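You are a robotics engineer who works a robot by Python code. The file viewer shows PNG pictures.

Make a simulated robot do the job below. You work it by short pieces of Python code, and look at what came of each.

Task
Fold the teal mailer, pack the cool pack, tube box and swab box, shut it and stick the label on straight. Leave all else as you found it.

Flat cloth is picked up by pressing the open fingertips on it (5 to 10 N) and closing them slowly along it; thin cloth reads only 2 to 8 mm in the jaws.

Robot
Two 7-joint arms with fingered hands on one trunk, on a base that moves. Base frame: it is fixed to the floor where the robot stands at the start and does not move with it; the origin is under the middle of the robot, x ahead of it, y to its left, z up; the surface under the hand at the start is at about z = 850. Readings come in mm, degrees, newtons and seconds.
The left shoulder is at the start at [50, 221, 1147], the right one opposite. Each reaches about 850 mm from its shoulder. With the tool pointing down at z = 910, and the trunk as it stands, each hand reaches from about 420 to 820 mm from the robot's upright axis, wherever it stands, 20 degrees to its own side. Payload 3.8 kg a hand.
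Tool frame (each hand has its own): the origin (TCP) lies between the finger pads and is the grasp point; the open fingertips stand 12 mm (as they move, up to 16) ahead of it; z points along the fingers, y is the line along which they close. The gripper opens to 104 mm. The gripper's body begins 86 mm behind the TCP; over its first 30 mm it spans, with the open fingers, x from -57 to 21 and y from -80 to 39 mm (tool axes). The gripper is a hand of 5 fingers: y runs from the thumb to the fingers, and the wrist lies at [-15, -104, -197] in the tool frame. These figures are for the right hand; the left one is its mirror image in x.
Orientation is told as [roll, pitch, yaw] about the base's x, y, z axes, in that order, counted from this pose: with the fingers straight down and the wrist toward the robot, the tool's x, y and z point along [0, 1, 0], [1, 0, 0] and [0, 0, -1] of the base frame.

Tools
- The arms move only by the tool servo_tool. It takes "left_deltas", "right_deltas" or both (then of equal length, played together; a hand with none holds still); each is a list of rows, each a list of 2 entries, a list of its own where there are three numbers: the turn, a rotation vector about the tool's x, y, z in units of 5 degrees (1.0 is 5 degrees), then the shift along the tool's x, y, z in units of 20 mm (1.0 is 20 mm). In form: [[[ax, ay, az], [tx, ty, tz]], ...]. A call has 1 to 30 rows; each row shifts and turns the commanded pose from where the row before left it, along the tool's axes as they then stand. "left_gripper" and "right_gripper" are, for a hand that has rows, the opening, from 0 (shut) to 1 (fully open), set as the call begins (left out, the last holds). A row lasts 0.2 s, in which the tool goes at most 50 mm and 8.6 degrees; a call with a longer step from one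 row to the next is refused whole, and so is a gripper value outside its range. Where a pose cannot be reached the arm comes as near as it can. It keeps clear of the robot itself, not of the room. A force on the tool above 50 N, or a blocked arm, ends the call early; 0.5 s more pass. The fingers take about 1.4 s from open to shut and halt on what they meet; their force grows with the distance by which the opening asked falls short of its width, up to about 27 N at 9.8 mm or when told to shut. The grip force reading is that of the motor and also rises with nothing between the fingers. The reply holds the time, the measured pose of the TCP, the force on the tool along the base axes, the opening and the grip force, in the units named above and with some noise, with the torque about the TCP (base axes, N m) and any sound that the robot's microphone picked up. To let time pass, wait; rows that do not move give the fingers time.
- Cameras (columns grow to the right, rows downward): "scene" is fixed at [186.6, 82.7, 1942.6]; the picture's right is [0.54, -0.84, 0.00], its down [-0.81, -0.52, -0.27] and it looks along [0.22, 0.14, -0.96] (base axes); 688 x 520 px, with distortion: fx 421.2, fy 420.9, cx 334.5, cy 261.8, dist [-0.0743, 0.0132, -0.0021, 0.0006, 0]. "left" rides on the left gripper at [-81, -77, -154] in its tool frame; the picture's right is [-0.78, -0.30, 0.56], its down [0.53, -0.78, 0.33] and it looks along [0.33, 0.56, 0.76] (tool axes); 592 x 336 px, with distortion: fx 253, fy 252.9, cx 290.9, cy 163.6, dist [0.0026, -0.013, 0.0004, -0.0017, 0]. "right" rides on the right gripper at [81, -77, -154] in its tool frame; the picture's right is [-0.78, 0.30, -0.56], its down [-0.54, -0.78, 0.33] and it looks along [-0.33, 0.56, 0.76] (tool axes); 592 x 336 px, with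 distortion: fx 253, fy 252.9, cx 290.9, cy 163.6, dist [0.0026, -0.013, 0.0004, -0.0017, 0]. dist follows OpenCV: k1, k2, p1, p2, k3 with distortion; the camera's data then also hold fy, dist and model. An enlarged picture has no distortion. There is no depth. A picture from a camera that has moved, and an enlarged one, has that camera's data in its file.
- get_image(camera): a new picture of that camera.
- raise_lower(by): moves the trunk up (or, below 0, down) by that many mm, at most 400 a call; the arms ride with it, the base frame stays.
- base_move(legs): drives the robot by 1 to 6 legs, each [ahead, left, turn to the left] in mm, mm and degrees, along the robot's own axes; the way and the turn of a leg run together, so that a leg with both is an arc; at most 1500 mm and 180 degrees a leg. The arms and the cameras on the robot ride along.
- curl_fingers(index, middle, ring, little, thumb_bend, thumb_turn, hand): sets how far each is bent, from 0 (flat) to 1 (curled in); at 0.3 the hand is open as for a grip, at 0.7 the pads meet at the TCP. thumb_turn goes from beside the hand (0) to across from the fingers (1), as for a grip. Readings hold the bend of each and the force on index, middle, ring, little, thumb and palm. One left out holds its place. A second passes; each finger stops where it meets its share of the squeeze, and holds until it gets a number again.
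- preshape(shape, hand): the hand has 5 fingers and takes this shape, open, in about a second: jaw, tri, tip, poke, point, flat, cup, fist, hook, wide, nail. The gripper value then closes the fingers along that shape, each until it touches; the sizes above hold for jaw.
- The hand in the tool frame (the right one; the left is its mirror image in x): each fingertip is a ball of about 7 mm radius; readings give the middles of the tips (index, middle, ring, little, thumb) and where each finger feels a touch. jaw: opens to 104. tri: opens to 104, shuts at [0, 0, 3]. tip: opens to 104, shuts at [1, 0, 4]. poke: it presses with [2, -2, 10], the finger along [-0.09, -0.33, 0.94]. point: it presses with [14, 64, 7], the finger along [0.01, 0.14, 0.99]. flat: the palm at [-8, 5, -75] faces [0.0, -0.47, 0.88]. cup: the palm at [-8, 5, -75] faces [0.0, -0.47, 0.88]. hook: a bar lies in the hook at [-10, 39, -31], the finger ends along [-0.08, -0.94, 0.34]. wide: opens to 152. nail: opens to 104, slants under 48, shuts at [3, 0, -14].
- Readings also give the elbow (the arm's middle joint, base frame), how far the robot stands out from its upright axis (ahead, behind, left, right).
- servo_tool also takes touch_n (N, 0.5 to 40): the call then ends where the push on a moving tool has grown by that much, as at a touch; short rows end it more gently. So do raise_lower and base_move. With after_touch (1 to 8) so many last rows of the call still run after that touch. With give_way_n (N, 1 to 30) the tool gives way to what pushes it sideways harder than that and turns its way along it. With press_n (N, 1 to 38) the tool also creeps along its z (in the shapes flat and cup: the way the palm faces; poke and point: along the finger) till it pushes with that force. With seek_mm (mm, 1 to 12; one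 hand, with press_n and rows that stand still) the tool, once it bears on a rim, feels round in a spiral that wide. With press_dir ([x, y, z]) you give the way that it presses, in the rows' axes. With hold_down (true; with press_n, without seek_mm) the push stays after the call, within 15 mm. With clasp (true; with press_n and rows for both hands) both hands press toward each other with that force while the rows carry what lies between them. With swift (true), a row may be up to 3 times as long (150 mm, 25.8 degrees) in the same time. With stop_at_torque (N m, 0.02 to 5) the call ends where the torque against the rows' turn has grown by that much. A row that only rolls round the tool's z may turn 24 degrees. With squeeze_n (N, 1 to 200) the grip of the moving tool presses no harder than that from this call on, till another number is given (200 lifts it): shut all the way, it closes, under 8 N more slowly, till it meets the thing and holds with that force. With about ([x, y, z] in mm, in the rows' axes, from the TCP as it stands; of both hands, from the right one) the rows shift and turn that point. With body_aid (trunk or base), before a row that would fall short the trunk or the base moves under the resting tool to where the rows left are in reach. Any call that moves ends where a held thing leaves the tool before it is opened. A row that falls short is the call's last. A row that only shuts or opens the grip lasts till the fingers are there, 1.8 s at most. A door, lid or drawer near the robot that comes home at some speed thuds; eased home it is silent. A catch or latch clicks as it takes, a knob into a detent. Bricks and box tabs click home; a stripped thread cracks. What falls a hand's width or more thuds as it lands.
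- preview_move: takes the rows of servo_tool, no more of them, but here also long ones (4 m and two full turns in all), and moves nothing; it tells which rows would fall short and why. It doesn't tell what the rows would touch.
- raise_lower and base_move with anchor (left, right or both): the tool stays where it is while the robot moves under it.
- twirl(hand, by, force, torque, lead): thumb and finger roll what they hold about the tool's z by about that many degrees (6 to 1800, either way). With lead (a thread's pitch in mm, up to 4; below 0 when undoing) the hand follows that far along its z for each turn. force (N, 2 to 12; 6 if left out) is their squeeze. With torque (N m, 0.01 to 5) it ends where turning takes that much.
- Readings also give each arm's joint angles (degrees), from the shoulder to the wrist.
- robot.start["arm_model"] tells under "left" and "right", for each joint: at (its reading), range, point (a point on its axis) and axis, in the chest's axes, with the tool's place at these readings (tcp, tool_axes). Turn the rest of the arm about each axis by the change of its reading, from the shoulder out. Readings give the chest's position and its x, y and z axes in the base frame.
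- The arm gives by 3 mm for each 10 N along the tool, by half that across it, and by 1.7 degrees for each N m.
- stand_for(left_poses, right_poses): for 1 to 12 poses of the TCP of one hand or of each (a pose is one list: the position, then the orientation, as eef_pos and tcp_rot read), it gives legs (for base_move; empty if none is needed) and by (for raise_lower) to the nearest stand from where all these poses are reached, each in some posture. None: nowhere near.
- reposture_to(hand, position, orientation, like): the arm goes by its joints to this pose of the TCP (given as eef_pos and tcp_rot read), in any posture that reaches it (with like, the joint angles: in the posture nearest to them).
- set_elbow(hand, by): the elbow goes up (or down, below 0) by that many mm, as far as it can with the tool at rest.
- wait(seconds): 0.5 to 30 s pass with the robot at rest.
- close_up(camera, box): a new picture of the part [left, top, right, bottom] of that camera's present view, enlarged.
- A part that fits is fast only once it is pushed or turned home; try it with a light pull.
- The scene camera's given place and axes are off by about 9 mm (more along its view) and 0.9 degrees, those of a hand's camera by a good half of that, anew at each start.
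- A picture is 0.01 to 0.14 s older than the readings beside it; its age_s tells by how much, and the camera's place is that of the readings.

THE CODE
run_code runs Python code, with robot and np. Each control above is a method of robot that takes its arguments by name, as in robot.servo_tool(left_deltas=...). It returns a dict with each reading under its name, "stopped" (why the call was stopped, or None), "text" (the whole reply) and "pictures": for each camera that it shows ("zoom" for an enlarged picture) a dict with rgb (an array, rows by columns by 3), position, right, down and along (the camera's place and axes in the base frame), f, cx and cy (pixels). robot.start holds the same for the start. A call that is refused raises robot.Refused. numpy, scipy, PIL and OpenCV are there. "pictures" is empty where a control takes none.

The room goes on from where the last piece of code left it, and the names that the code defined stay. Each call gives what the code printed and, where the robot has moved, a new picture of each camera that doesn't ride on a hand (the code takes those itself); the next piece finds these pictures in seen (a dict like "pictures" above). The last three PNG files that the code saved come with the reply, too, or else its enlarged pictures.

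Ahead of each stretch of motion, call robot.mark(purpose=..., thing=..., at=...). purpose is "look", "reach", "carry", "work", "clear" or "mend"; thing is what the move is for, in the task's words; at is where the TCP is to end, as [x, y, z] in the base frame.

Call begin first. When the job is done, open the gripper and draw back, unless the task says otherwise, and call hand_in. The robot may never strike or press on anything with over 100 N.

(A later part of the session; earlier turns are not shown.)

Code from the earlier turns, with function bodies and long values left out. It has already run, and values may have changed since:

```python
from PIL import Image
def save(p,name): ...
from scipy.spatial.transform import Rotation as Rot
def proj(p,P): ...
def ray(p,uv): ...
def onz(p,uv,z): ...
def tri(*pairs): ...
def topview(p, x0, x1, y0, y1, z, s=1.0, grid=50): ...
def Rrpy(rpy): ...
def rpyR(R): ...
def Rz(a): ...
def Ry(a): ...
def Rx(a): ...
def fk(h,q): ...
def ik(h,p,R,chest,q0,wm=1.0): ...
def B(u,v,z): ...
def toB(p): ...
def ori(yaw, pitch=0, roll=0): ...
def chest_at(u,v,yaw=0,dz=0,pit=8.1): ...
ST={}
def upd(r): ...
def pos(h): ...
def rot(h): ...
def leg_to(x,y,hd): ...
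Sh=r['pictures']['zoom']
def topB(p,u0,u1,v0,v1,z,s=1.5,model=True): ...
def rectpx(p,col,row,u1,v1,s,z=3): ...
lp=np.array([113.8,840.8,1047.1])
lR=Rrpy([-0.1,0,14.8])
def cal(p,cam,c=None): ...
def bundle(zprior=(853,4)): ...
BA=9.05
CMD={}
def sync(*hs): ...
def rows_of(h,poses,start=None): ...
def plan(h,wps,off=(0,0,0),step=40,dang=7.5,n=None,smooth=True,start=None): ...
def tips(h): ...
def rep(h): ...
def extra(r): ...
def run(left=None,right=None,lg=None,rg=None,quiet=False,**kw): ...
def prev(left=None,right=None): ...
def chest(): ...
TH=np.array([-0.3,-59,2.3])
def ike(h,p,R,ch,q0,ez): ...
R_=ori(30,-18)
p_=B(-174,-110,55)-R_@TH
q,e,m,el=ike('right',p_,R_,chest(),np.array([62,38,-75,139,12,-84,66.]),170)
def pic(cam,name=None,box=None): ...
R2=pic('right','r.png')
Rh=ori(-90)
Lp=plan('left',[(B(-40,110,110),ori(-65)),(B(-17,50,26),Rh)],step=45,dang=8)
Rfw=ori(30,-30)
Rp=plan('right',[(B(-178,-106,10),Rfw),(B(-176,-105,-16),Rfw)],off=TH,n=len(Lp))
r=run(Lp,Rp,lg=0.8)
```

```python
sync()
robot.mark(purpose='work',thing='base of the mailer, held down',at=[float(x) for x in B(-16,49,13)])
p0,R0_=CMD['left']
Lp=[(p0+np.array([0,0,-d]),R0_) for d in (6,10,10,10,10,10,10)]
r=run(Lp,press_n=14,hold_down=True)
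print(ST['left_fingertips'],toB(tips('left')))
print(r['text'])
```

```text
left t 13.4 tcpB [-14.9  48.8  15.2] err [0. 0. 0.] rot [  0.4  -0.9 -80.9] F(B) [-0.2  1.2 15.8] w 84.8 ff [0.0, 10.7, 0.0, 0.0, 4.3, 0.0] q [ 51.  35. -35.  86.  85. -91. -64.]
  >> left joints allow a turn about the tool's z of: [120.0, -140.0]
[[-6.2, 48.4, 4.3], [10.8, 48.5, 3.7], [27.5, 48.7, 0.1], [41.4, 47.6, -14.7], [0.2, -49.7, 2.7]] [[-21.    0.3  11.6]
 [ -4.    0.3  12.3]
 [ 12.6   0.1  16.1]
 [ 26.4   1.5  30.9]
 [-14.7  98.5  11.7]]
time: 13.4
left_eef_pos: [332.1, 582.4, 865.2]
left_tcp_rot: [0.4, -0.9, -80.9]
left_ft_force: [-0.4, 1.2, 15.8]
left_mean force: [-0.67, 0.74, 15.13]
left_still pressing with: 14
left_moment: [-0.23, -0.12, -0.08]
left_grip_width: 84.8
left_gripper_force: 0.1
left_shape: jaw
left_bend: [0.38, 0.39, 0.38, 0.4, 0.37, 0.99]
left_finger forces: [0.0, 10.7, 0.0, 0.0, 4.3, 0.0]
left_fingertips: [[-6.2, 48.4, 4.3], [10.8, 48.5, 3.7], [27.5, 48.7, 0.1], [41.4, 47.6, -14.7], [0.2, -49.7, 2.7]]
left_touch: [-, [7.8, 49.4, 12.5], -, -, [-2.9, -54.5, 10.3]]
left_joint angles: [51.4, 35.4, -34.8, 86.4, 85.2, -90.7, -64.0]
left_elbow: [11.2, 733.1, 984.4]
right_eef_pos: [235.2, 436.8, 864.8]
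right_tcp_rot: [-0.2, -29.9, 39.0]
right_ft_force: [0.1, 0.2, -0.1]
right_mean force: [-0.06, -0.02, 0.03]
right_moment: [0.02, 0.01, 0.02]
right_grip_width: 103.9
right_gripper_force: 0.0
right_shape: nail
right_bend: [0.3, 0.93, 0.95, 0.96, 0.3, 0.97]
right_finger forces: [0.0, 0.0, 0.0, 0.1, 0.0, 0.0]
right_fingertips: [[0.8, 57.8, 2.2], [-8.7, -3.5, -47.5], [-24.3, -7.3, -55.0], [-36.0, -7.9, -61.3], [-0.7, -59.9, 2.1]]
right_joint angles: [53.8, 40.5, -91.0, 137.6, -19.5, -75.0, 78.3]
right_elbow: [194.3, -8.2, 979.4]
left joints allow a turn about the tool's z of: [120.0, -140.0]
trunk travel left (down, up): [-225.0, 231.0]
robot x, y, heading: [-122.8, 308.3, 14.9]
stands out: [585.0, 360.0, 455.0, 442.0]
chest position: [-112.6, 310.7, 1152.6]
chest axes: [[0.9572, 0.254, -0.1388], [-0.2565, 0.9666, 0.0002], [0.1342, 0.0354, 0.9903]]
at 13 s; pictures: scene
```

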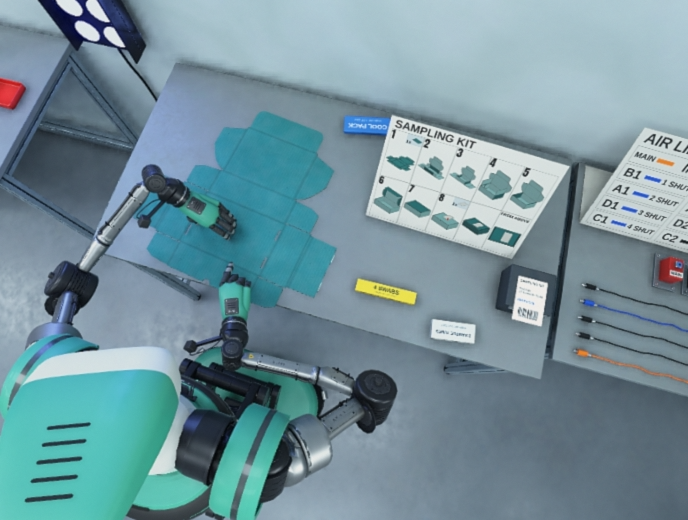

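```python
def fwpt(phi,r=58,d=9.5,v=-103):
    a=np.radians(phi); return B(-83-r*np.cos(a)-d*np.sin(a),v,1.5+r*np.sin(a)-d*np.cos(a))
robot.mark(purpose='work',thing='front wall of the mailer',at=[float(x) for x in fwpt(115)-Rfw@TH])
Rp=plan('right',[(B(-164,-106,-17),Rfw),(B(-158,-106,-10),Rfw),(B(-156,-106,2),Rfw),(B(-151,-105,14),Rfw),(fwpt(45,60,10.5),Rfw),(fwpt(52,59,10),Rfw)],off=TH,step=9)
print(len(Rp))
r=run(right=Rp); print(toB(tips('right'))[4],ST.get('left_still pressing with'),ST['left_ft_force'],r.get('right_touch'))
R4=pic('right','r.png'); L4=pic('left','l.png')
```

```text
10
right t 15.9 tcpB [-84.5 -78.4  73.8] err [-0.4 -0.7  0.5] rot [  0.4 -30.1  39.1] F(B) [ 0.2 -0.7 -0.1] w 103.9 ff [0.0, 0.0, 0.1, 0.0, 0.1, 0.1] q [ 62.  41. -82. 137.  -2. -73.  73.]
  >> right joints allow a turn about the tool's z of: [80.0, -70.0]
[-128.1 -104.4   41.9] 14 [-0.4, -0.3, 13.8] None
at 16 s; pictures: scene, r.png, l.png
```

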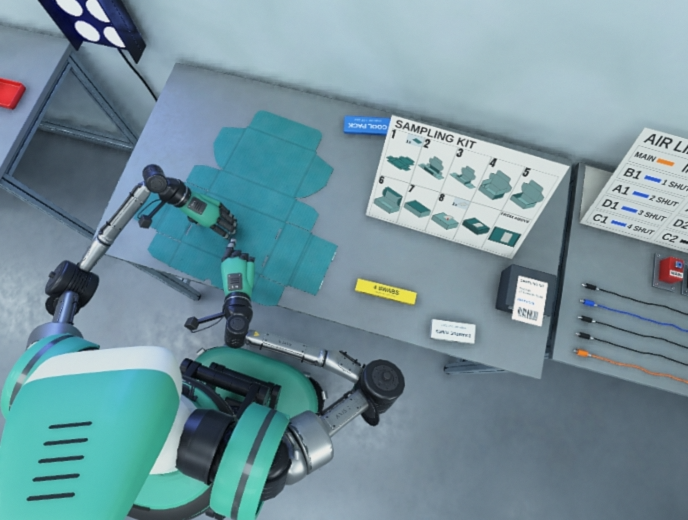

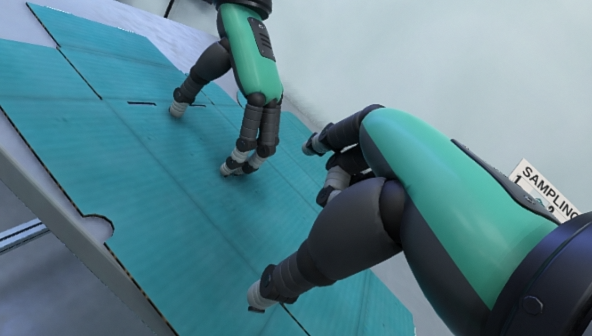

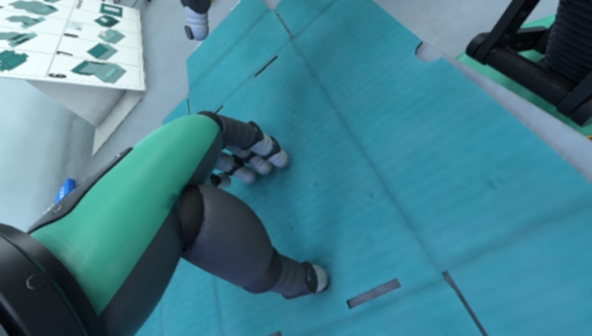

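```python
S=pic('scene',None,[120,100,350,320])
Image.fromarray(topB(S,-220,400,-320,320,3,1.6,model=False)).save('a.png')
Image.fromarray(topB(R4,-220,100,-220,200,3,2.5,model=False)).save('b.png')
Rz_=pic('right','c.png',[0,130,260,336])
```

```text
at 16 s; pictures: a.png, b.png, c.png
```

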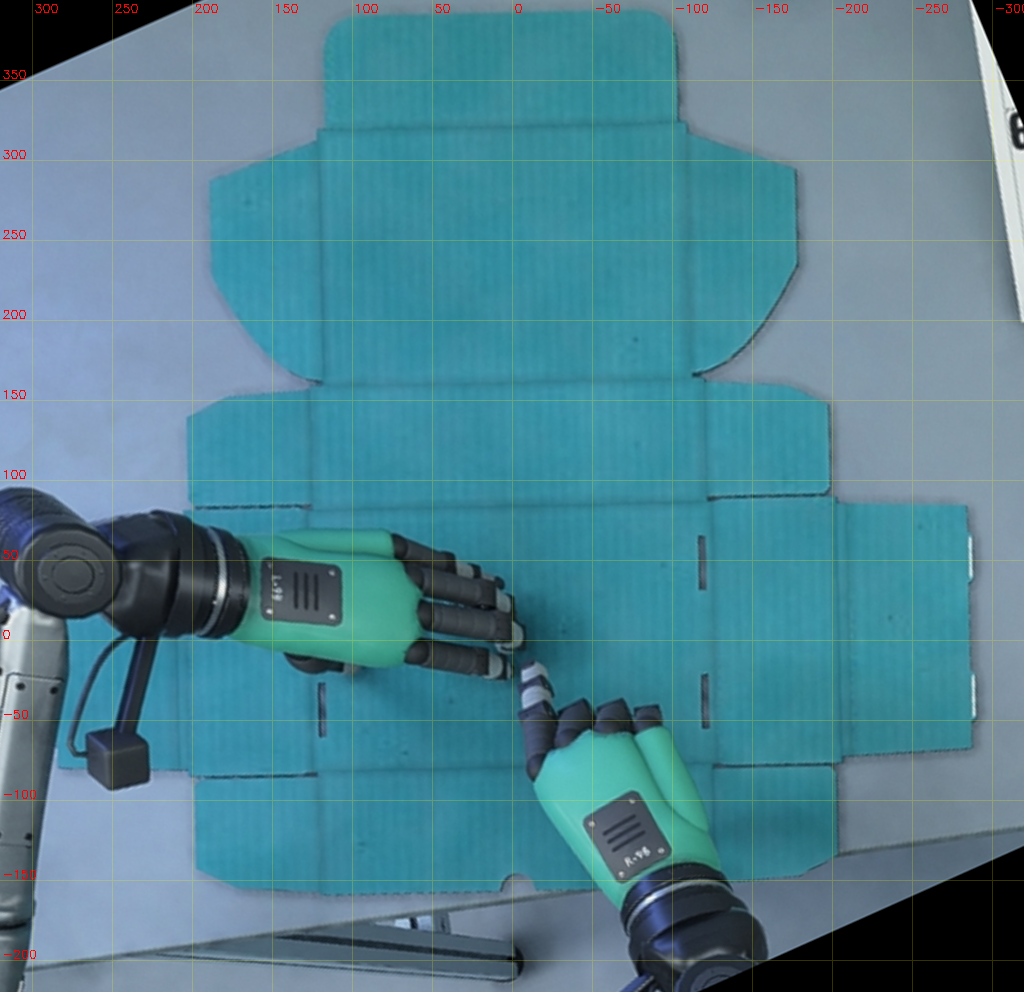

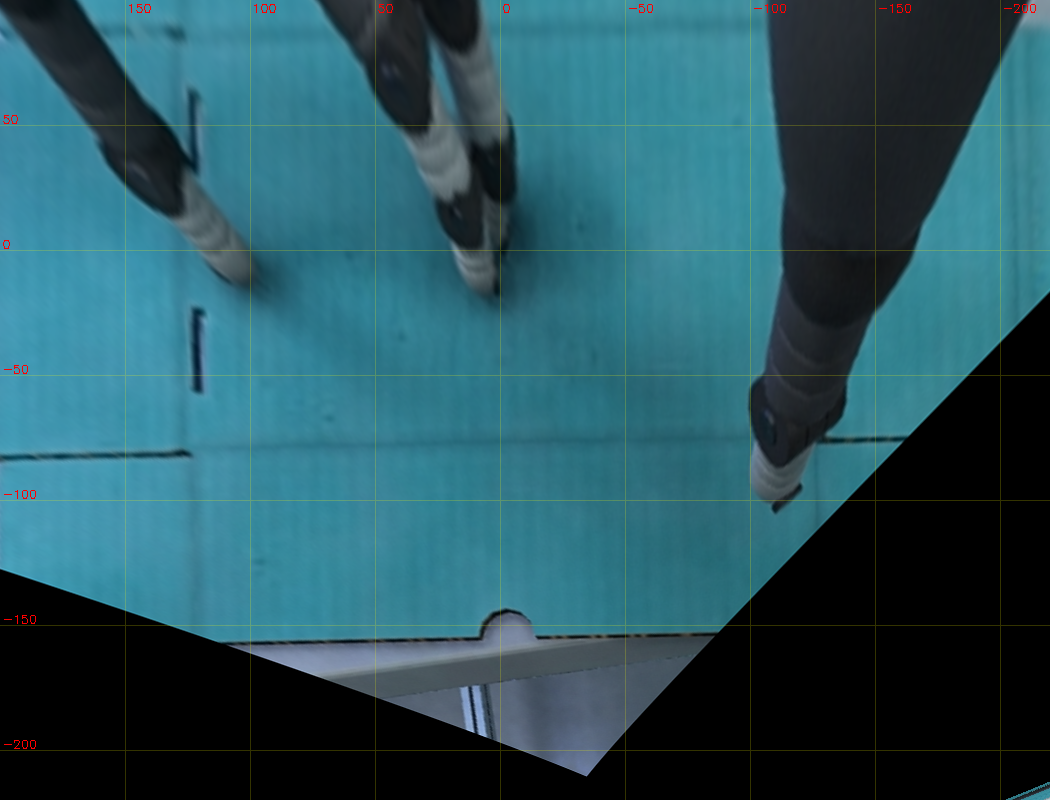

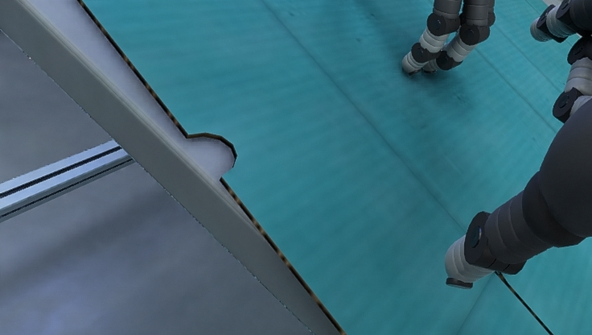

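```python
for P,R_ in [((-200,-100,-14),ori(25,-30)),((-200,-100,-14),ori(25,-45)),((-200,-100,-14),ori(10,-45)),((-160,-100,-14),ori(25,-45)),((-200,-100,20),ori(25,-35)),((-140,-100,40),ori(25,-45)),((-140,-100,40),ori(25,-30))]:
    q,e,m,el=ike('right',B(*P)-R_@TH,R_,chest(),np.array(ST['right_joint angles']),160)
    pt=fk('right',q)[2]@chest()[1].T+chest()[0]
    print(P,rpyR(R_),q,round(e,1),round(m),el,'wrist',toB(pt[5]),'cam',toB(B(*P)-R_@TH+R_@np.array([81,-77,-154])))
print(toB(chest()[0]),ST['left_moment'],ST['left_eef_pos'],ST['left_tcp_rot'])
Z=pic('right','c.png',[225,235,345,325])
Z=pic('right','b.png',[150,0,290,190])
```

```text
(-200, -100, -14) [  0.  -30.   34.1] [  68.5   32.9 -105.7  138.7  -17.1  -90.1   91. ] 0.0 5 [-199.5 -477.6  160. ] wrist [-319.9 -172.1  136.1] cam [-319.3  -65.9  112.4]
(-200, -100, -14) [  0.  -45.   34.1] [  70.3   30.8 -118.5  137.5  -39.   -96.    98.6] 0.0 7 [-195.9 -469.7  160. ] wrist [-350.8 -186.5   94.9] cam [-346.1  -78.4   83.8]
(-200, -100, -14) [  0.  -45.   19.1] [  66.9   20.8 -115.5  132.4  -35.3 -115.    98.1] 0.5 0 [-192.7 -420.5  138.6] wrist [-367.6 -144.9   95. ] cam [-335.5  -41.3   83.8]
(-160, -100, -14) [  0.  -45.   34.1] [  68.1   35.8 -111.3  134.5  -37.4  -86.5   97.4] 0.0 10 [-206.9 -492.1  160. ] wrist [-310.8 -186.5   94.9] cam [-306.1  -78.4   83.8]
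(-200, -100, 20) [ -0. -35.  34.] [  68.2   33.4 -103.6  142.9  -21.   -93.2   88.1] 0.0 1 [-200.4 -479.6  160. ] wrist [-331.3 -177.4  157.4] cam [-329.   -70.4  137.7]
(-140, -100, 40) [  0.  -45.   34.1] [ 65.4  39.3 -97.8 139.4 -29.9 -82.5  87.7] 0.0 5 [-215.8 -507.   160. ] wrist [-290.8 -186.5  148.9] cam [-286.1  -78.4  137.8]
(-140, -100, 40) [  0.  -30.   34.1] [ 65.   37.  -86.4 137.6  -5.6 -82.5  78.1] 0.0 6 [-209.1 -496.1  160. ] wrist [-259.9 -172.1  190.1] cam [-259.3  -65.9  166.4]
[-496.2 -150.   301.1] [-0.11, -0.07, 0.05] [332.6, 582.0, 864.7] [0.4, -0.4, -80.7]
at 16 s; pictures: c.png, b.png
```

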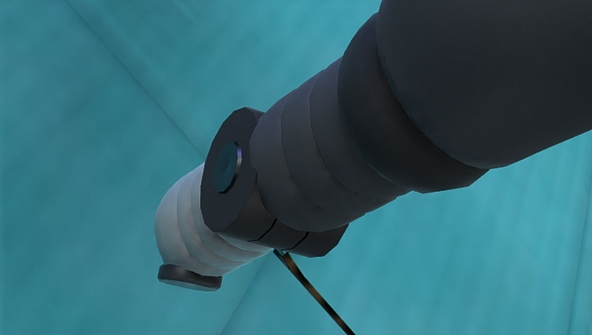

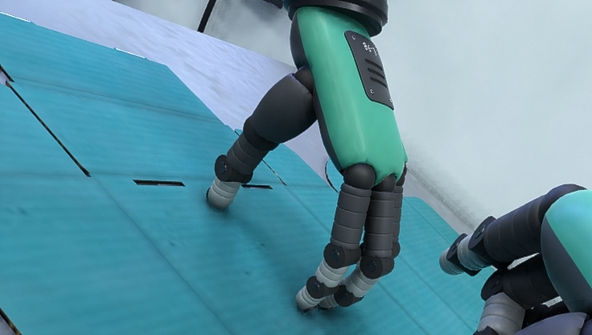

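```python
def onplane(p,uv,P0,n):
    o,d=ray(p,uv); return o+d*((P0-o)@n)/(d@n)
Zl=Z
def intool(p,uv,hp,hR,x): return (onplane(p,uv,hp+hR@np.array([x,0,0]),hR[:,0])-hp)@hR
for n,uv,x in [('thumb tip',(220,197),0),('IP',(229,168),-7),('MCP',(250,145),0),('base',(305,90),0),('idx tip',(307,300),-6),('DIP',(316,288),-13),('PIP',(337,256),-14),('MCP',(357,176),-8)]:
    print(n,intool(Zl,uv,pos('left'),rot('left'),x))
Shc=cal(Sh,'scene')
for n,uv,x in [('thumb tip',(312,411),0),('IP',(301,385),-8),('MCP',(255,338),0),('base',(200,268),0),('idx tip',(461,170),-6),('DIP',(445,170),-13),('PIP',(403,167),-14),('MCP',(305,152),-8),('nail a',(284,421),0),('nail b',(311,433),0)]:
    print(n,intool(Shc,uv,lp,lR,x))
Z=pic('right','b.png',[180,70,230,125]); Zt=Z
Z=pic('right','c.png',[205,120,275,190]); Zf=Z
```

```text
thumb tip [  0.  -49.4   2.4]
IP [ -7.  -48.8 -22.2]
MCP [  0.  -49.4 -40.7]
base [  0.  -36.  -91.3]
idx tip [-6.  45.7  2.6]
DIP [-13.   48.3 -12.9]
PIP [-14.   46.9 -38.7]
MCP [ -8.   25.5 -79.3]
thumb tip [ -0.  -58.1   2.1]
IP [ -8.  -51.3 -19.5]
MCP [ -0.  -41.4 -42.9]
base [ -0.  -26.7 -82.8]
idx tip [-6.  59.6  2.8]
DIP [-13.   54.1 -13.6]
PIP [-14.   45.3 -35.6]
MCP [ -8.   30.8 -75.8]
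nail a [ -0.  -66.5  -8.5]
nail b [ -0.  -66.5   7.5]
at 16 s; pictures: b.png, c.png
```

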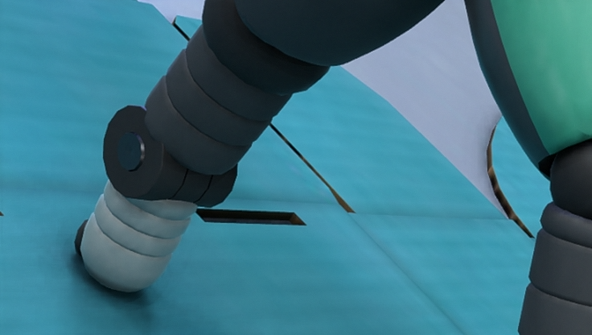

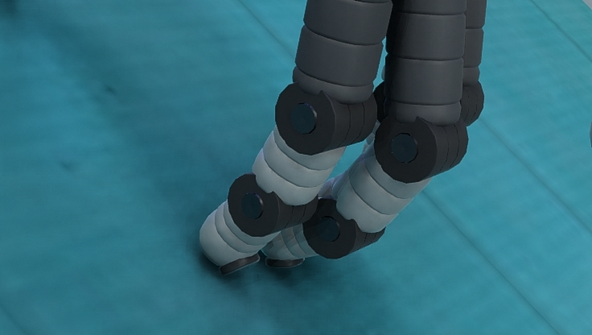

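```python
robot.mark(purpose='mend',thing='mailer, pulled over the table edge',at=[float(x) for x in B(-37,49,15)])
sync('left'); p0,R0_=CMD['left']; du=Rz(BA)@np.array([-1.,0,0])
Lp=[(p0+du*d,R0_) for d in (5,11,17,22,22)]
r=run(Lp,press_n=14,hold_down=True); print(r.get('left_mean force'),r['left_moment'])
S=pic('scene',None,[120,100,350,320])
Image.fromarray(topB(S,-220,400,-320,320,3,1.6,model=False)).save('a.png')
```

```text
left t 17.5 tcpB [-35.1  48.8  13.3] err [0. 0. 0.] rot [  0.7  -0.7 -80.7] F(B) [ 4.9 -0.5 14.1] w 80.8 ff [0.1, 8.4, 0.1, 0.0, 5.7, 0.0] q [ 48.  38. -34.  93.  86. -90. -61.]
  >> left joints allow a turn about the tool's z of: [130.0, -130.0]
None [-0.11, -0.16, 0.0]
at 17 s; pictures: scene, a.png
```

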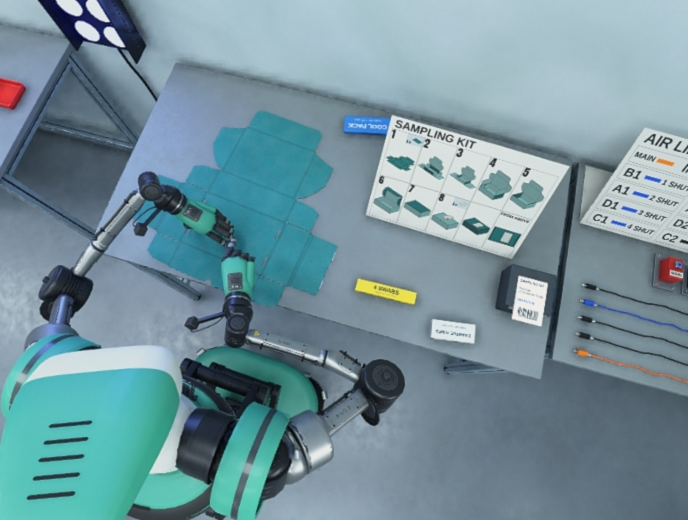

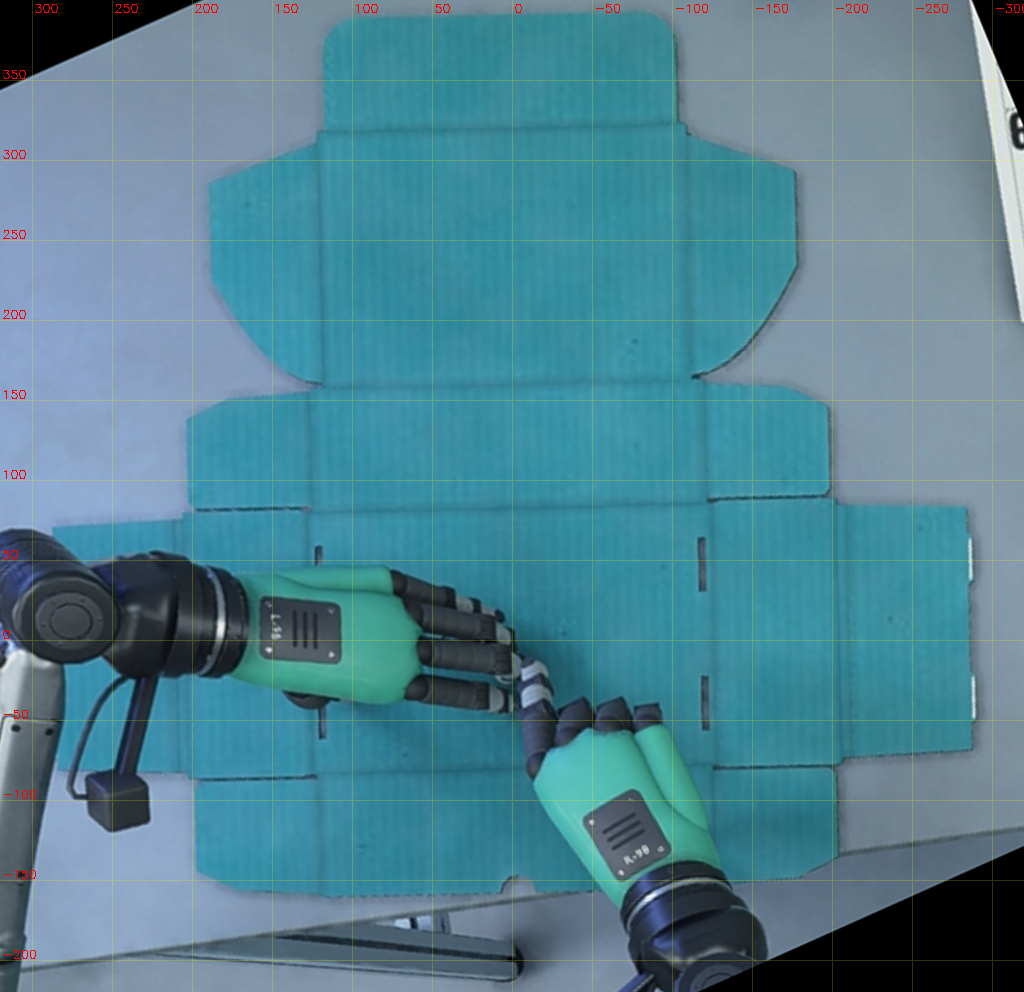

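```python
robot.mark(purpose='mend',thing='base of the mailer, held with the pads',at=[float(x) for x in B(-15,49,14)])
sync('left'); Rh=ori(-89.5)
Lp=[(B(-33,49,22),Rh),(B(-22,49,24),Rh),(B(-15,49,21),Rh),(B(-15,49,18),Rh)]
r=run(Lp,lg=1.0)
sync('left'); p0,R0_=CMD['left']
r=run([(p0+np.array([0,0,-3]),R0_)]*5,press_n=14,hold_down=True); print(r['left_touch'],r['left_fingertips'])
```

```text
left t 18.7 tcpB [-16.1  49.3  14.5] err [-1.1  0.3 -3.5] rot [ -0.7   0.  -81. ] F(B) [-2.4  2.3  6.7] w 96.4 ff [0.1, 6.8, 0.0, 0.1, 0.1, 0.0] q [ 52.  35. -35.  87.  85. -92. -63.]
  >> left joints allow a turn about the tool's z of: [120.0, -140.0]
left t 20.0 tcpB [-16.   49.4  14.4] err [0. 0. 0.] rot [ -0.1  -1.  -81.2] F(B) [-3.2  3.6 14.5] w 97.6 ff [0.0, 14.5, 0.0, 0.0, 0.0, 0.0] q [ 52.  35. -35.  86.  86. -91. -64.]
  >> left joints allow a turn about the tool's z of: [120.0, -140.0]
[None, [9.2, 62.4, 11.5], None, None, None] [[-6.3, 59.6, 3.1], [11.1, 59.0, 3.5], [28.2, 58.6, 0.1], [43.0, 56.9, -20.0], [0.0, -58.9, 0.8]]
at 20 s; pictures: scene
```

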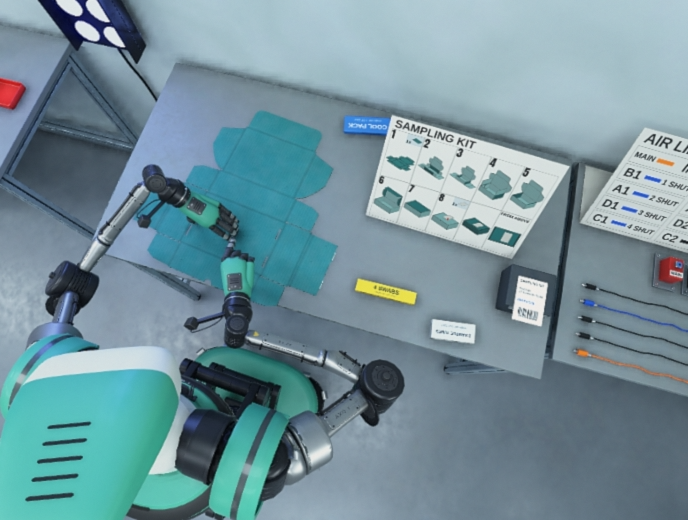

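```python
def sync(*hs):
    for h in hs or ('left','right'):
        R=rot(h); F=np.array(ST[h+'_ft_force']); Ft=R.T@F
        d=R@(Ft*np.array([0.15,0.15,0.3])) if np.linalg.norm(F)>2 else 0
        M=np.array(ST[h+'_moment']); dR=Rot.from_rotvec(-np.radians(1.7)*M).as_matrix() if np.linalg.norm(M)>0.1 else np.eye(3)
        CMD[h]=(pos(h)-d,dR@R)
r=upd(robot.curl_fingers(hand='left',middle=0.2)); sync('left'); rep('left'); print(r.get('left_touch'),r['left_fingertips'],r['left_moment'])
p0,R0_=CMD['left']; R1_=R0_@Rot.from_euler('x',-1.2,degrees=True).as_matrix()
print(R1_@np.array([0,-59,0])-R0_@np.array([0,-59,0]))
```

```text
left t 23.2 tcpB [-15.8  49.4  10.4] err [0.  0.2 3. ] rot [ -0.7   0.3 -80.9] F(B) [0.1 1.4 9.9] w 103.5 ff [6.1, 0.2, 0.1, 0.0, 2.9, 0.0] q [ 52.  35. -35.  86.  84. -92. -63.]
[[-5.9, 59.0, 7.2], None, None, None, [0.3, -59.2, 8.2]] [[-6.3, 59.6, 3.1], [11.5, 77.2, -0.9], [28.2, 58.6, 0.1], [43.0, 56.9, -20.0], [-0.2, -59.0, 2.0]] [-0.14, 0.01, -0.01]
[-0.  -0.  -1.2]
at 23 s; pictures: scene
```

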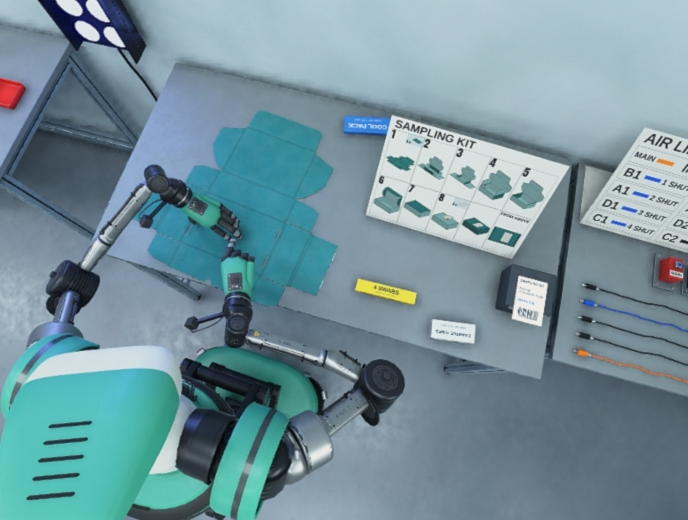

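```python
robot.mark(purpose='mend',thing='mailer, pulled over the table edge',at=[float(x) for x in B(-38,49,10)])
Lp=[(p0+du*d,R1_) for d in (5,11,17,23,23)]
r=run(Lp,press_n=12,hold_down=True); print(r.get('left_touch'),r['left_moment'])
S=pic('scene',None,[120,100,350,320])
Image.fromarray(topB(S,-220,400,-320,320,3,1.6,model=False)).save('a.png')
```

```text
left t 24.5 tcpB [-38.6  49.9  10.7] err [ 0.7 -0.1  3.6] rot [ -0.5  -0.5 -80.2] F(B) [ 4.9 -1.1 12.1] w 104.2 ff [6.0, 0.0, 0.0, 0.0, 5.3, 0.0] q [ 48.  38. -34.  93.  86. -90. -61.]
  >> left joints allow a turn about the tool's z of: [130.0, -130.0]
[[-4.1, 58.2, 6.6], None, None, None, [2.1, -61.1, 7.0]] [-0.02, 0.02, 0.01]
at 24 s; pictures: scene, a.png
```

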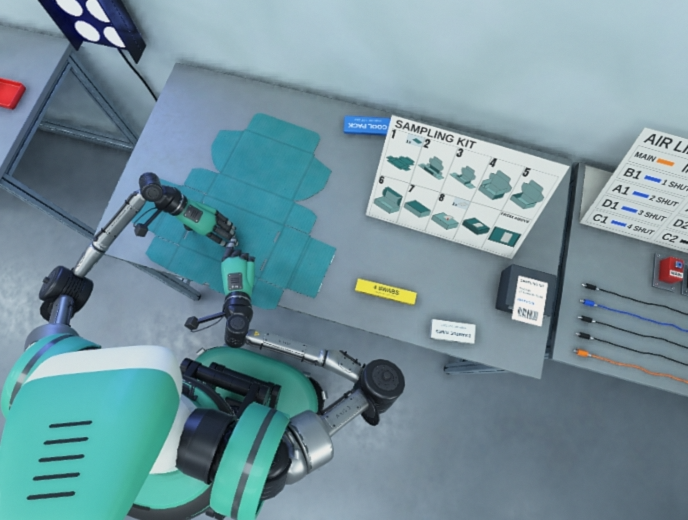

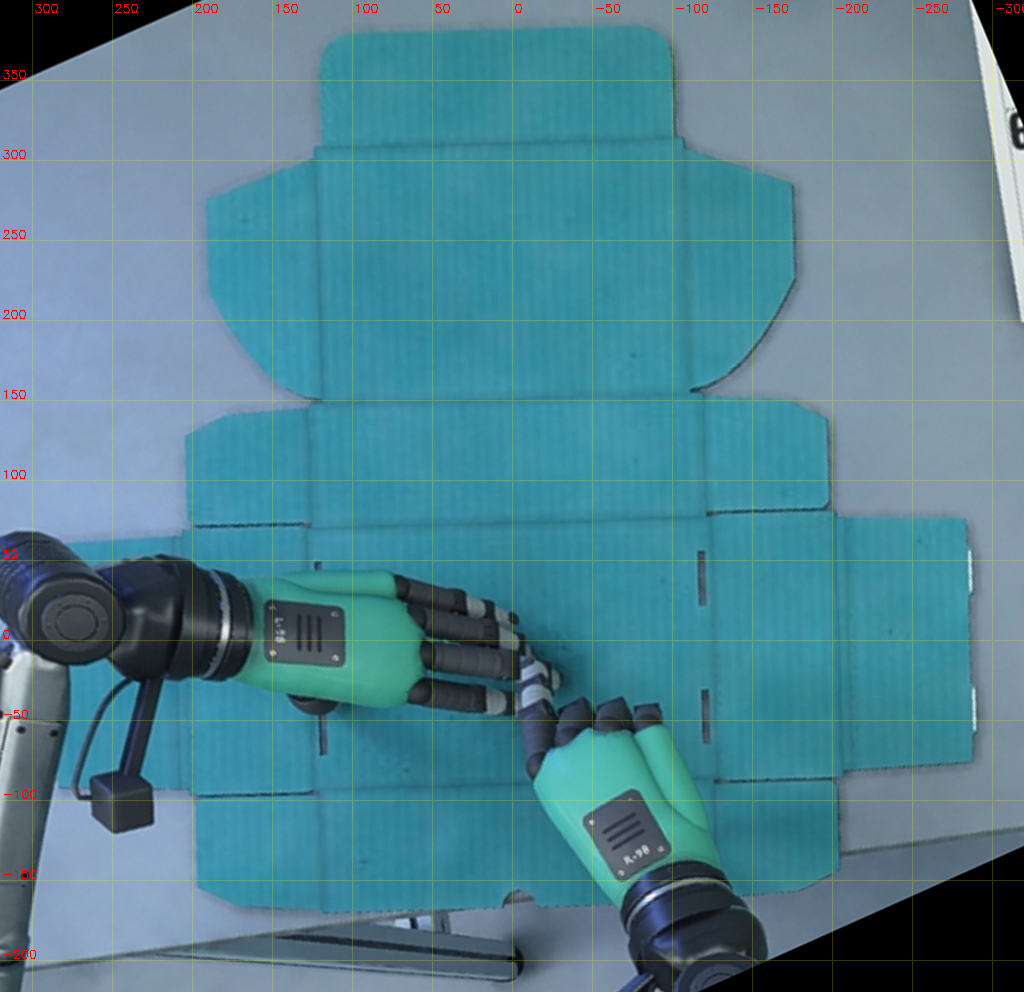

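```python
TE=[B(-160,0,0),B(-182,150,0),B(-145,-105,0)]  # table edge points (base)
BC=B(-8.2,1,0); BA+=1.8
print([toB(t) for t in TE])
Rfw=ori(22,-28); TN=np.array([1,-22,-8.])
robot.mark(purpose='mend',thing='front wall of the mailer',at=[float(x) for x in B(-182,-104,-5)-Rfw@TN])
Rp=plan('right',[(B(-150,-100,55),ori(25,-28)),(B(-178,-103,28),Rfw),(B(-184,-104,-5),Rfw)],off=TN,step=18)
prev(right=Rp)
r=run(right=Rp,rg=0.3); print(r['right_fingertips'],toB(tips('right')),r['right_bend'])
Z=pic('right','b.png',[200,130,400,336]); Z2=pic('right','r.png')
```

```text
[array([-151.8,    3.8,    0. ]), array([-169. ,  154.4,    0. ]), array([-140.1, -101.7,    0. ])]
right hand would fall short: row 5 (row 5: joint 4 at its end (1 is at the shoulder); short by 18.0 mm and 1.0 degrees; another posture of the arm reaches the last pose; with body_aid the robot looks for a place from which the rows are in reach)
right fingertips at the last pose, as now bent (base frame): [[249.0, 440.0, 876.0], [190.0, 390.0, 890.0], [192.0, 373.0, 895.0], [195.0, 361.0, 901.0], [163.0, 383.0, 820.0]]
right t 26.5 tcpB [-165.   -97.4   -1.6] err [-2.9 -1.2  0.1] rot [  0.3 -28.2  32.9] F(B) [0.1 0.7 0.3] w 30.6 ff [0.1, 0.0, 0.0, 0.0, 0.0, 0.1] q [ 50.  40. -96. 141. -26. -86.  82.]
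  >> right joints allow a turn about the tool's z of: [80.0, -110.0]
[[1.9, 22.1, -14.3], [-9.6, -4.0, -46.9], [-24.3, -7.3, -55.0], [-36.0, -7.9, -61.3], [1.6, -23.0, -15.5]] [[-153.9  -91.    21.5]
 [-185.1 -116.2   37.8]
 [-185.8 -132.4   43.3]
 [-184.6 -144.5   48.5]
 [-191.2 -106.4    1.2]] [0.71, 0.93, 0.95, 0.96, 0.5, 1.0]
at 27 s; pictures: scene, b.png, r.png
```

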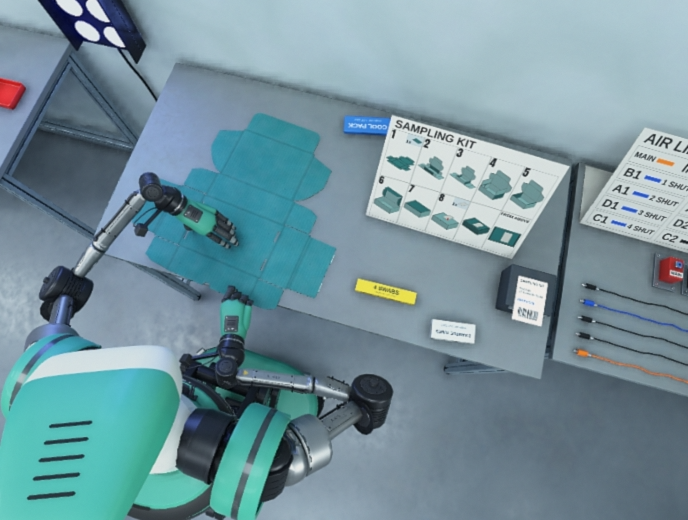

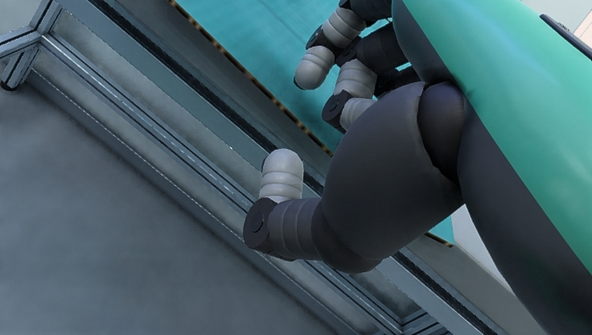

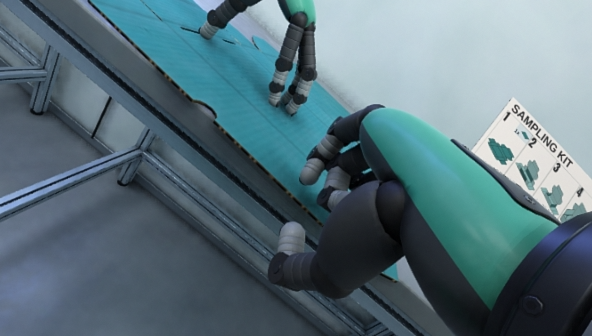

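```python
for n,uv,x in [('thumb tip',(283,170),1.6),('IP',(257,224),8),('MCP',(330,228),0),('idx tip',(311,72),2),('DIP',(320,36),9),('nail',(263,165),5)]:
    print(n,intool(Z,uv,pos('right'),rot('right'),x))
for uv in [(200,25),(325,148),(450,243)]: print(toB(onz(Z,uv,851.5)))
for uv in [(130,0),(330,190)]: print(toB(onz(Z,uv,850)))
Z3=pic('right','b.png',[255,205,335,285])
S=pic('scene','c.png',[195,270,295,370])
```

```text
thumb tip [  1.6 -22.6 -17.7]
IP [  8.  -45.8 -23.1]
MCP [ -0.  -44.2 -51.6]
idx tip [  2.   24.8 -15.8]
DIP [  9.   36.2 -26.2]
nail [  5.  -20.7  -6.9]
[-151.6  -37.1    1.5]
[-153.9 -120.2    1.5]
[-135.6 -202.6    1.5]
[-175.4  -12.4    0. ]
[-174.3 -130.1    0. ]
at 27 s; pictures: b.png, c.png
```

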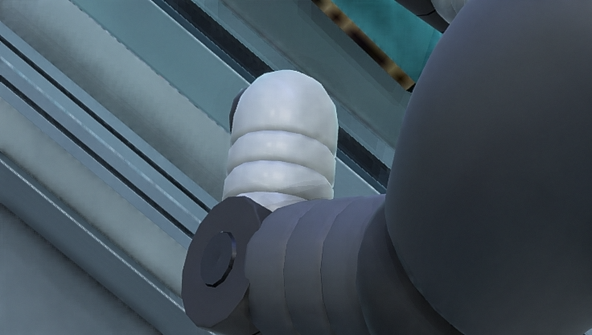

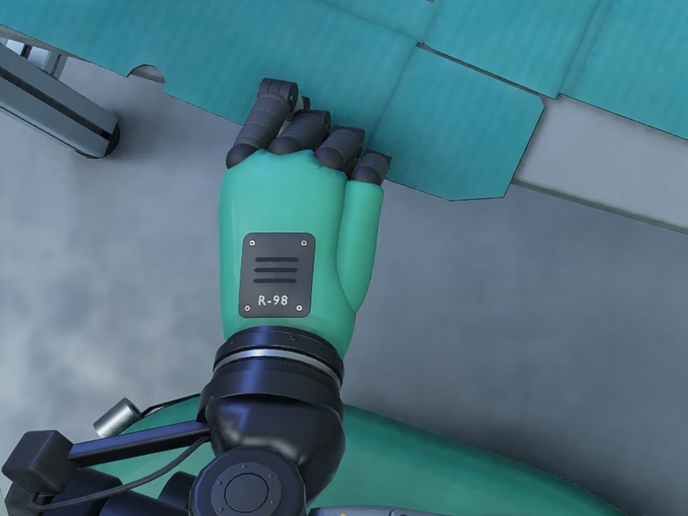

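```python
sync('right'); TN=np.array([1.6,-23,-15.5])
def fwpt(phi,r=64,d=9.0,v=-103):
    a=np.radians(phi); return B(-83-r*np.cos(a)-d*np.sin(a),v,1.5+r*np.sin(a)-d*np.cos(a))
Ra=ori(20,-37)
W1=[(B(-175,-104,-10),Ra),(B(-150.5,-104,-10),Ra)]
W2=[(B(-150.5,-104,2),Ra),(fwpt(20,65),ori(20,-35)),(fwpt(35),ori(20,-31)),(fwpt(50),ori(20,-27)),(fwpt(70),ori(20,-22)),(fwpt(90),ori(20,-18)),(fwpt(112),ori(20,-15))]
q=np.array(ST['right_joint angles'])
for P,R_ in W1+W2:
    q,e,m,el=ike('right',P-R_@TN,R_,chest(),q,130); print(toB(P),q,round(e,1),round(m,1))
prev(right=plan('right',W1+W2,off=TN,step=10))
```

```text
[-175. -104.  -10.] [  58.5   36.8 -108.5  135.4  -36.3  -88.9   93.4] 0.0 8.6
[-150.5 -104.   -10. ] [  57.1   38.6 -103.5  133.4  -34.5  -83.8   92.1] 0.0 10.6
[-150.5 -104.     2. ] [  56.6   39.  -101.5  135.1  -33.5  -84.1   90. ] 0.0 8.9
[-147.2 -103.    15.3] [ 56.1  39.2 -97.3 136.9 -28.6 -84.1  86.4] 0.0 7.1
[-140.6 -103.    30.8] [ 55.4  39.1 -90.6 138.4 -19.9 -84.2  81. ] 0.0 5.6
[-131.  -103.    44.7] [ 55.   38.3 -83.9 138.6 -10.8 -84.7  76. ] 0.0 5.4
[-113.3 -103.    58.6] [ 54.9  36.6 -75.7 136.6   0.3 -85.2  69.9] 0.0 7.4
[ -92.  -103.    65.5] [ 55.2  34.7 -69.8 132.6   8.4 -85.   64.8] 0.0 11.4
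[ -67.4 -103.    64.2] [ 55.5  33.  -66.1 127.3  13.7 -83.5  60.7] 0.0 16.7
every row is in reach
right fingertips at the last pose, as now bent (base frame): [[340.0, 447.0, 926.0], [316.0, 420.0, 952.0], [321.0, 404.0, 958.0], [324.0, 393.0, 965.0], [302.0, 423.0, 915.0]]
at 27 s; pictures: scene
```

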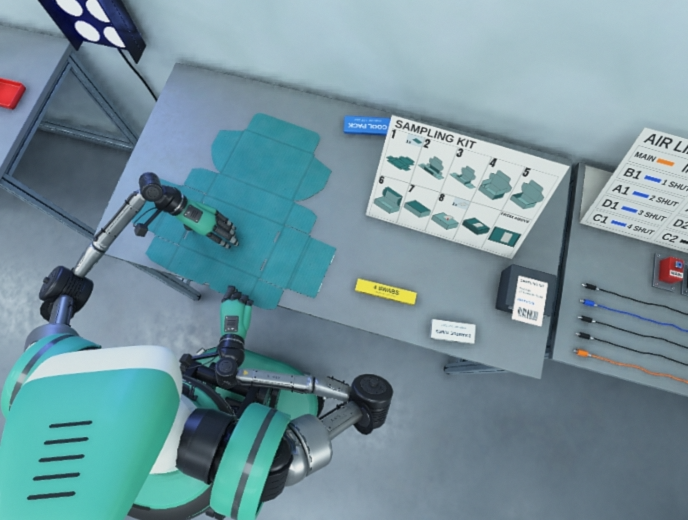

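```python
robot.mark(purpose='work',thing='front wall of the mailer',at=[float(x) for x in fwpt(112)-ori(20,-15)@TN])
r=run(right=plan('right',[(B(-172,-104,-10),Ra),(B(-148.5,-104,-10),Ra)],off=TN,step=9))
print(toB(tips('right'))[[0,4]],r.get('right_touch'))
Z=pic('right','b.png',[200,130,400,336])
```

```text
right t 28.3 tcpB [-124.2  -93.7   -7.5] err [-2.3  2.3  1. ] rot [  0.1 -36.7  31. ] F(B) [-8.2 -1.5 -0.8] w 32.9 ff [0.0, 0.0, 0.0, 0.0, 8.2, 0.0] q [ 50.  40. -96. 134. -36. -80.  87.]
  >> right joints allow a turn about the tool's z of: [100.0, -120.0]
[[-114.9  -89.    17.9]
 [-152.4 -101.7  -10.7]] [None, None, None, None, [-2.0, -19.2, -7.9]]
at 28 s; pictures: scene, b.png
```

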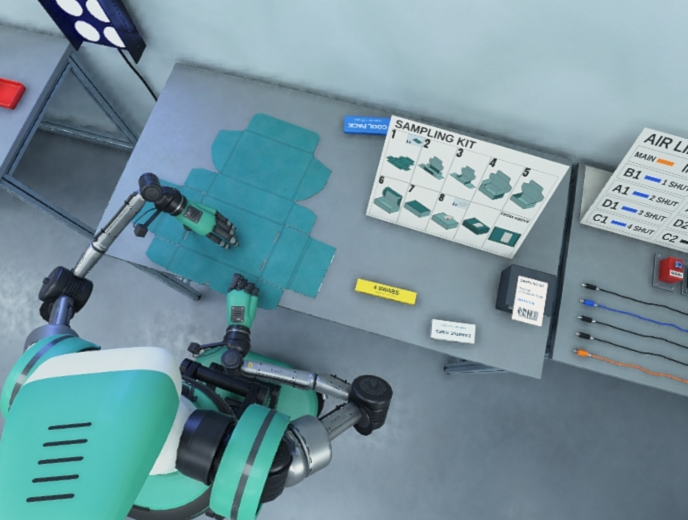

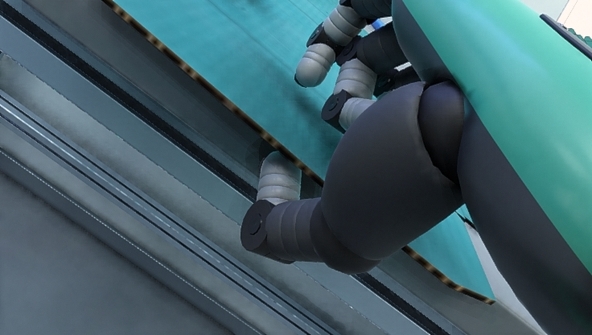

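```python
def meanF(h,r):
    f=r.get(h+'_mean force') or r[h+'_ft_force']; return np.array(f)@Rz(BA)
ps=plan('right',[(B(-152,-104,-8),Ra),(B(-152,-104,1),Ra),(B(-150.5,-104,5),Ra),(fwpt(20,65),ori(20,-35))],off=TN,step=5)
r=run(right=ps+[ps[-1]]*2); print(toB(tips('right'))[[0,4]],r.get('right_touch'),meanF('right',r),meanF('left',r))
Z=pic('right','b.png',[200,130,400,336])
```

```text
right t 30.1 tcpB [-119.1  -94.2   17. ] err [1.4 0.8 1.2] rot [  0. -35.  31.] F(B) [-2.7 -0.7 -3.9] w 32.2 ff [0.0, 0.0, 0.0, 0.0, 5.0, 0.0] q [ 53.  39. -94. 137. -29. -83.  84.]
  >> right joints allow a turn about the tool's z of: [90.0, -110.0]
[[-109.1  -89.1   42. ]
 [-145.7 -103.2   15.4]] [None, None, None, None, [0.3, -19.1, -19.3]] [-2.2 -1.2 -4.8] [ 2.7  0.4 11.3]
at 30 s; pictures: scene, b.png
```

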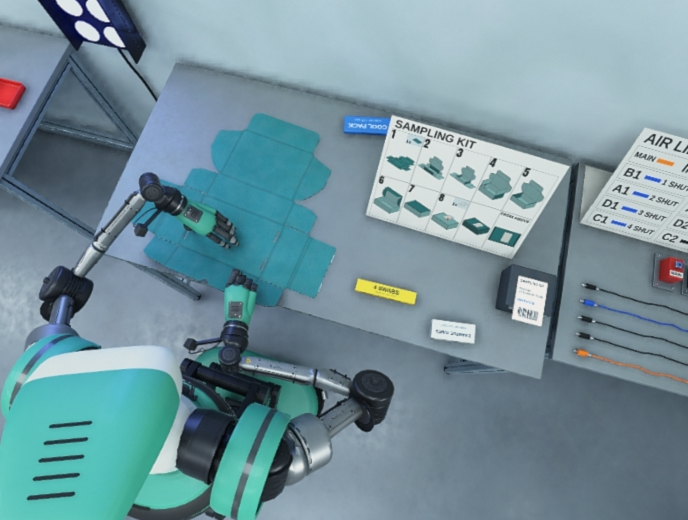

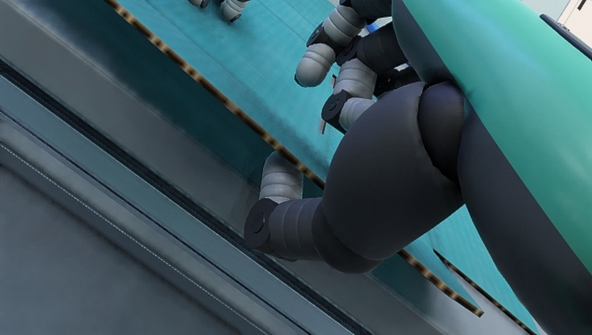

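```python
print(toB(pos('left')),ST['left_finger forces'],ST['left_moment'])
sync('left'); p0,R0_=CMD['left']
r=run([(p0,R0_)]*5,press_n=24,hold_down=True); print(r.get('left_touch'),meanF('right',r),r['left_fingertips'])
S=pic('scene',None,[120,100,350,320])
Image.fromarray(topB(S,-220,400,-320,320,3,1.6,model=False)).save('a.png')
Z=pic('right','r.png')
```

```text
[-27.6  48.4  10.3] [6.5, 0.0, 0.0, 0.0, 5.2, 0.0] [-0.08, -0.01, -0.01]
left t 31.4 tcpB [-28.1  47.4   7.8] err [0.3 0.  7.7] rot [ -0.2  -0.7 -80.3] F(B) [ 1.9 -0.2 25.7] w 103.9 ff [13.3, 0.1, 0.1, 0.1, 11.7, 0.1] q [ 48.  38. -34.  93.  86. -90. -61.]
  >> left joints allow a turn about the tool's z of: [130.0, -130.0]
[[-4.6, 56.5, 7.4], None, None, None, [1.1, -64.3, 6.3]] [-1.6 -1.4 -4.5] [[-4.8, 55.5, 3.3], [10.9, 76.1, 0.1], [28.2, 58.6, 0.1], [43.0, 56.9, -20.0], [1.2, -61.7, -0.1]]
at 31 s; pictures: scene, a.png, r.png
```

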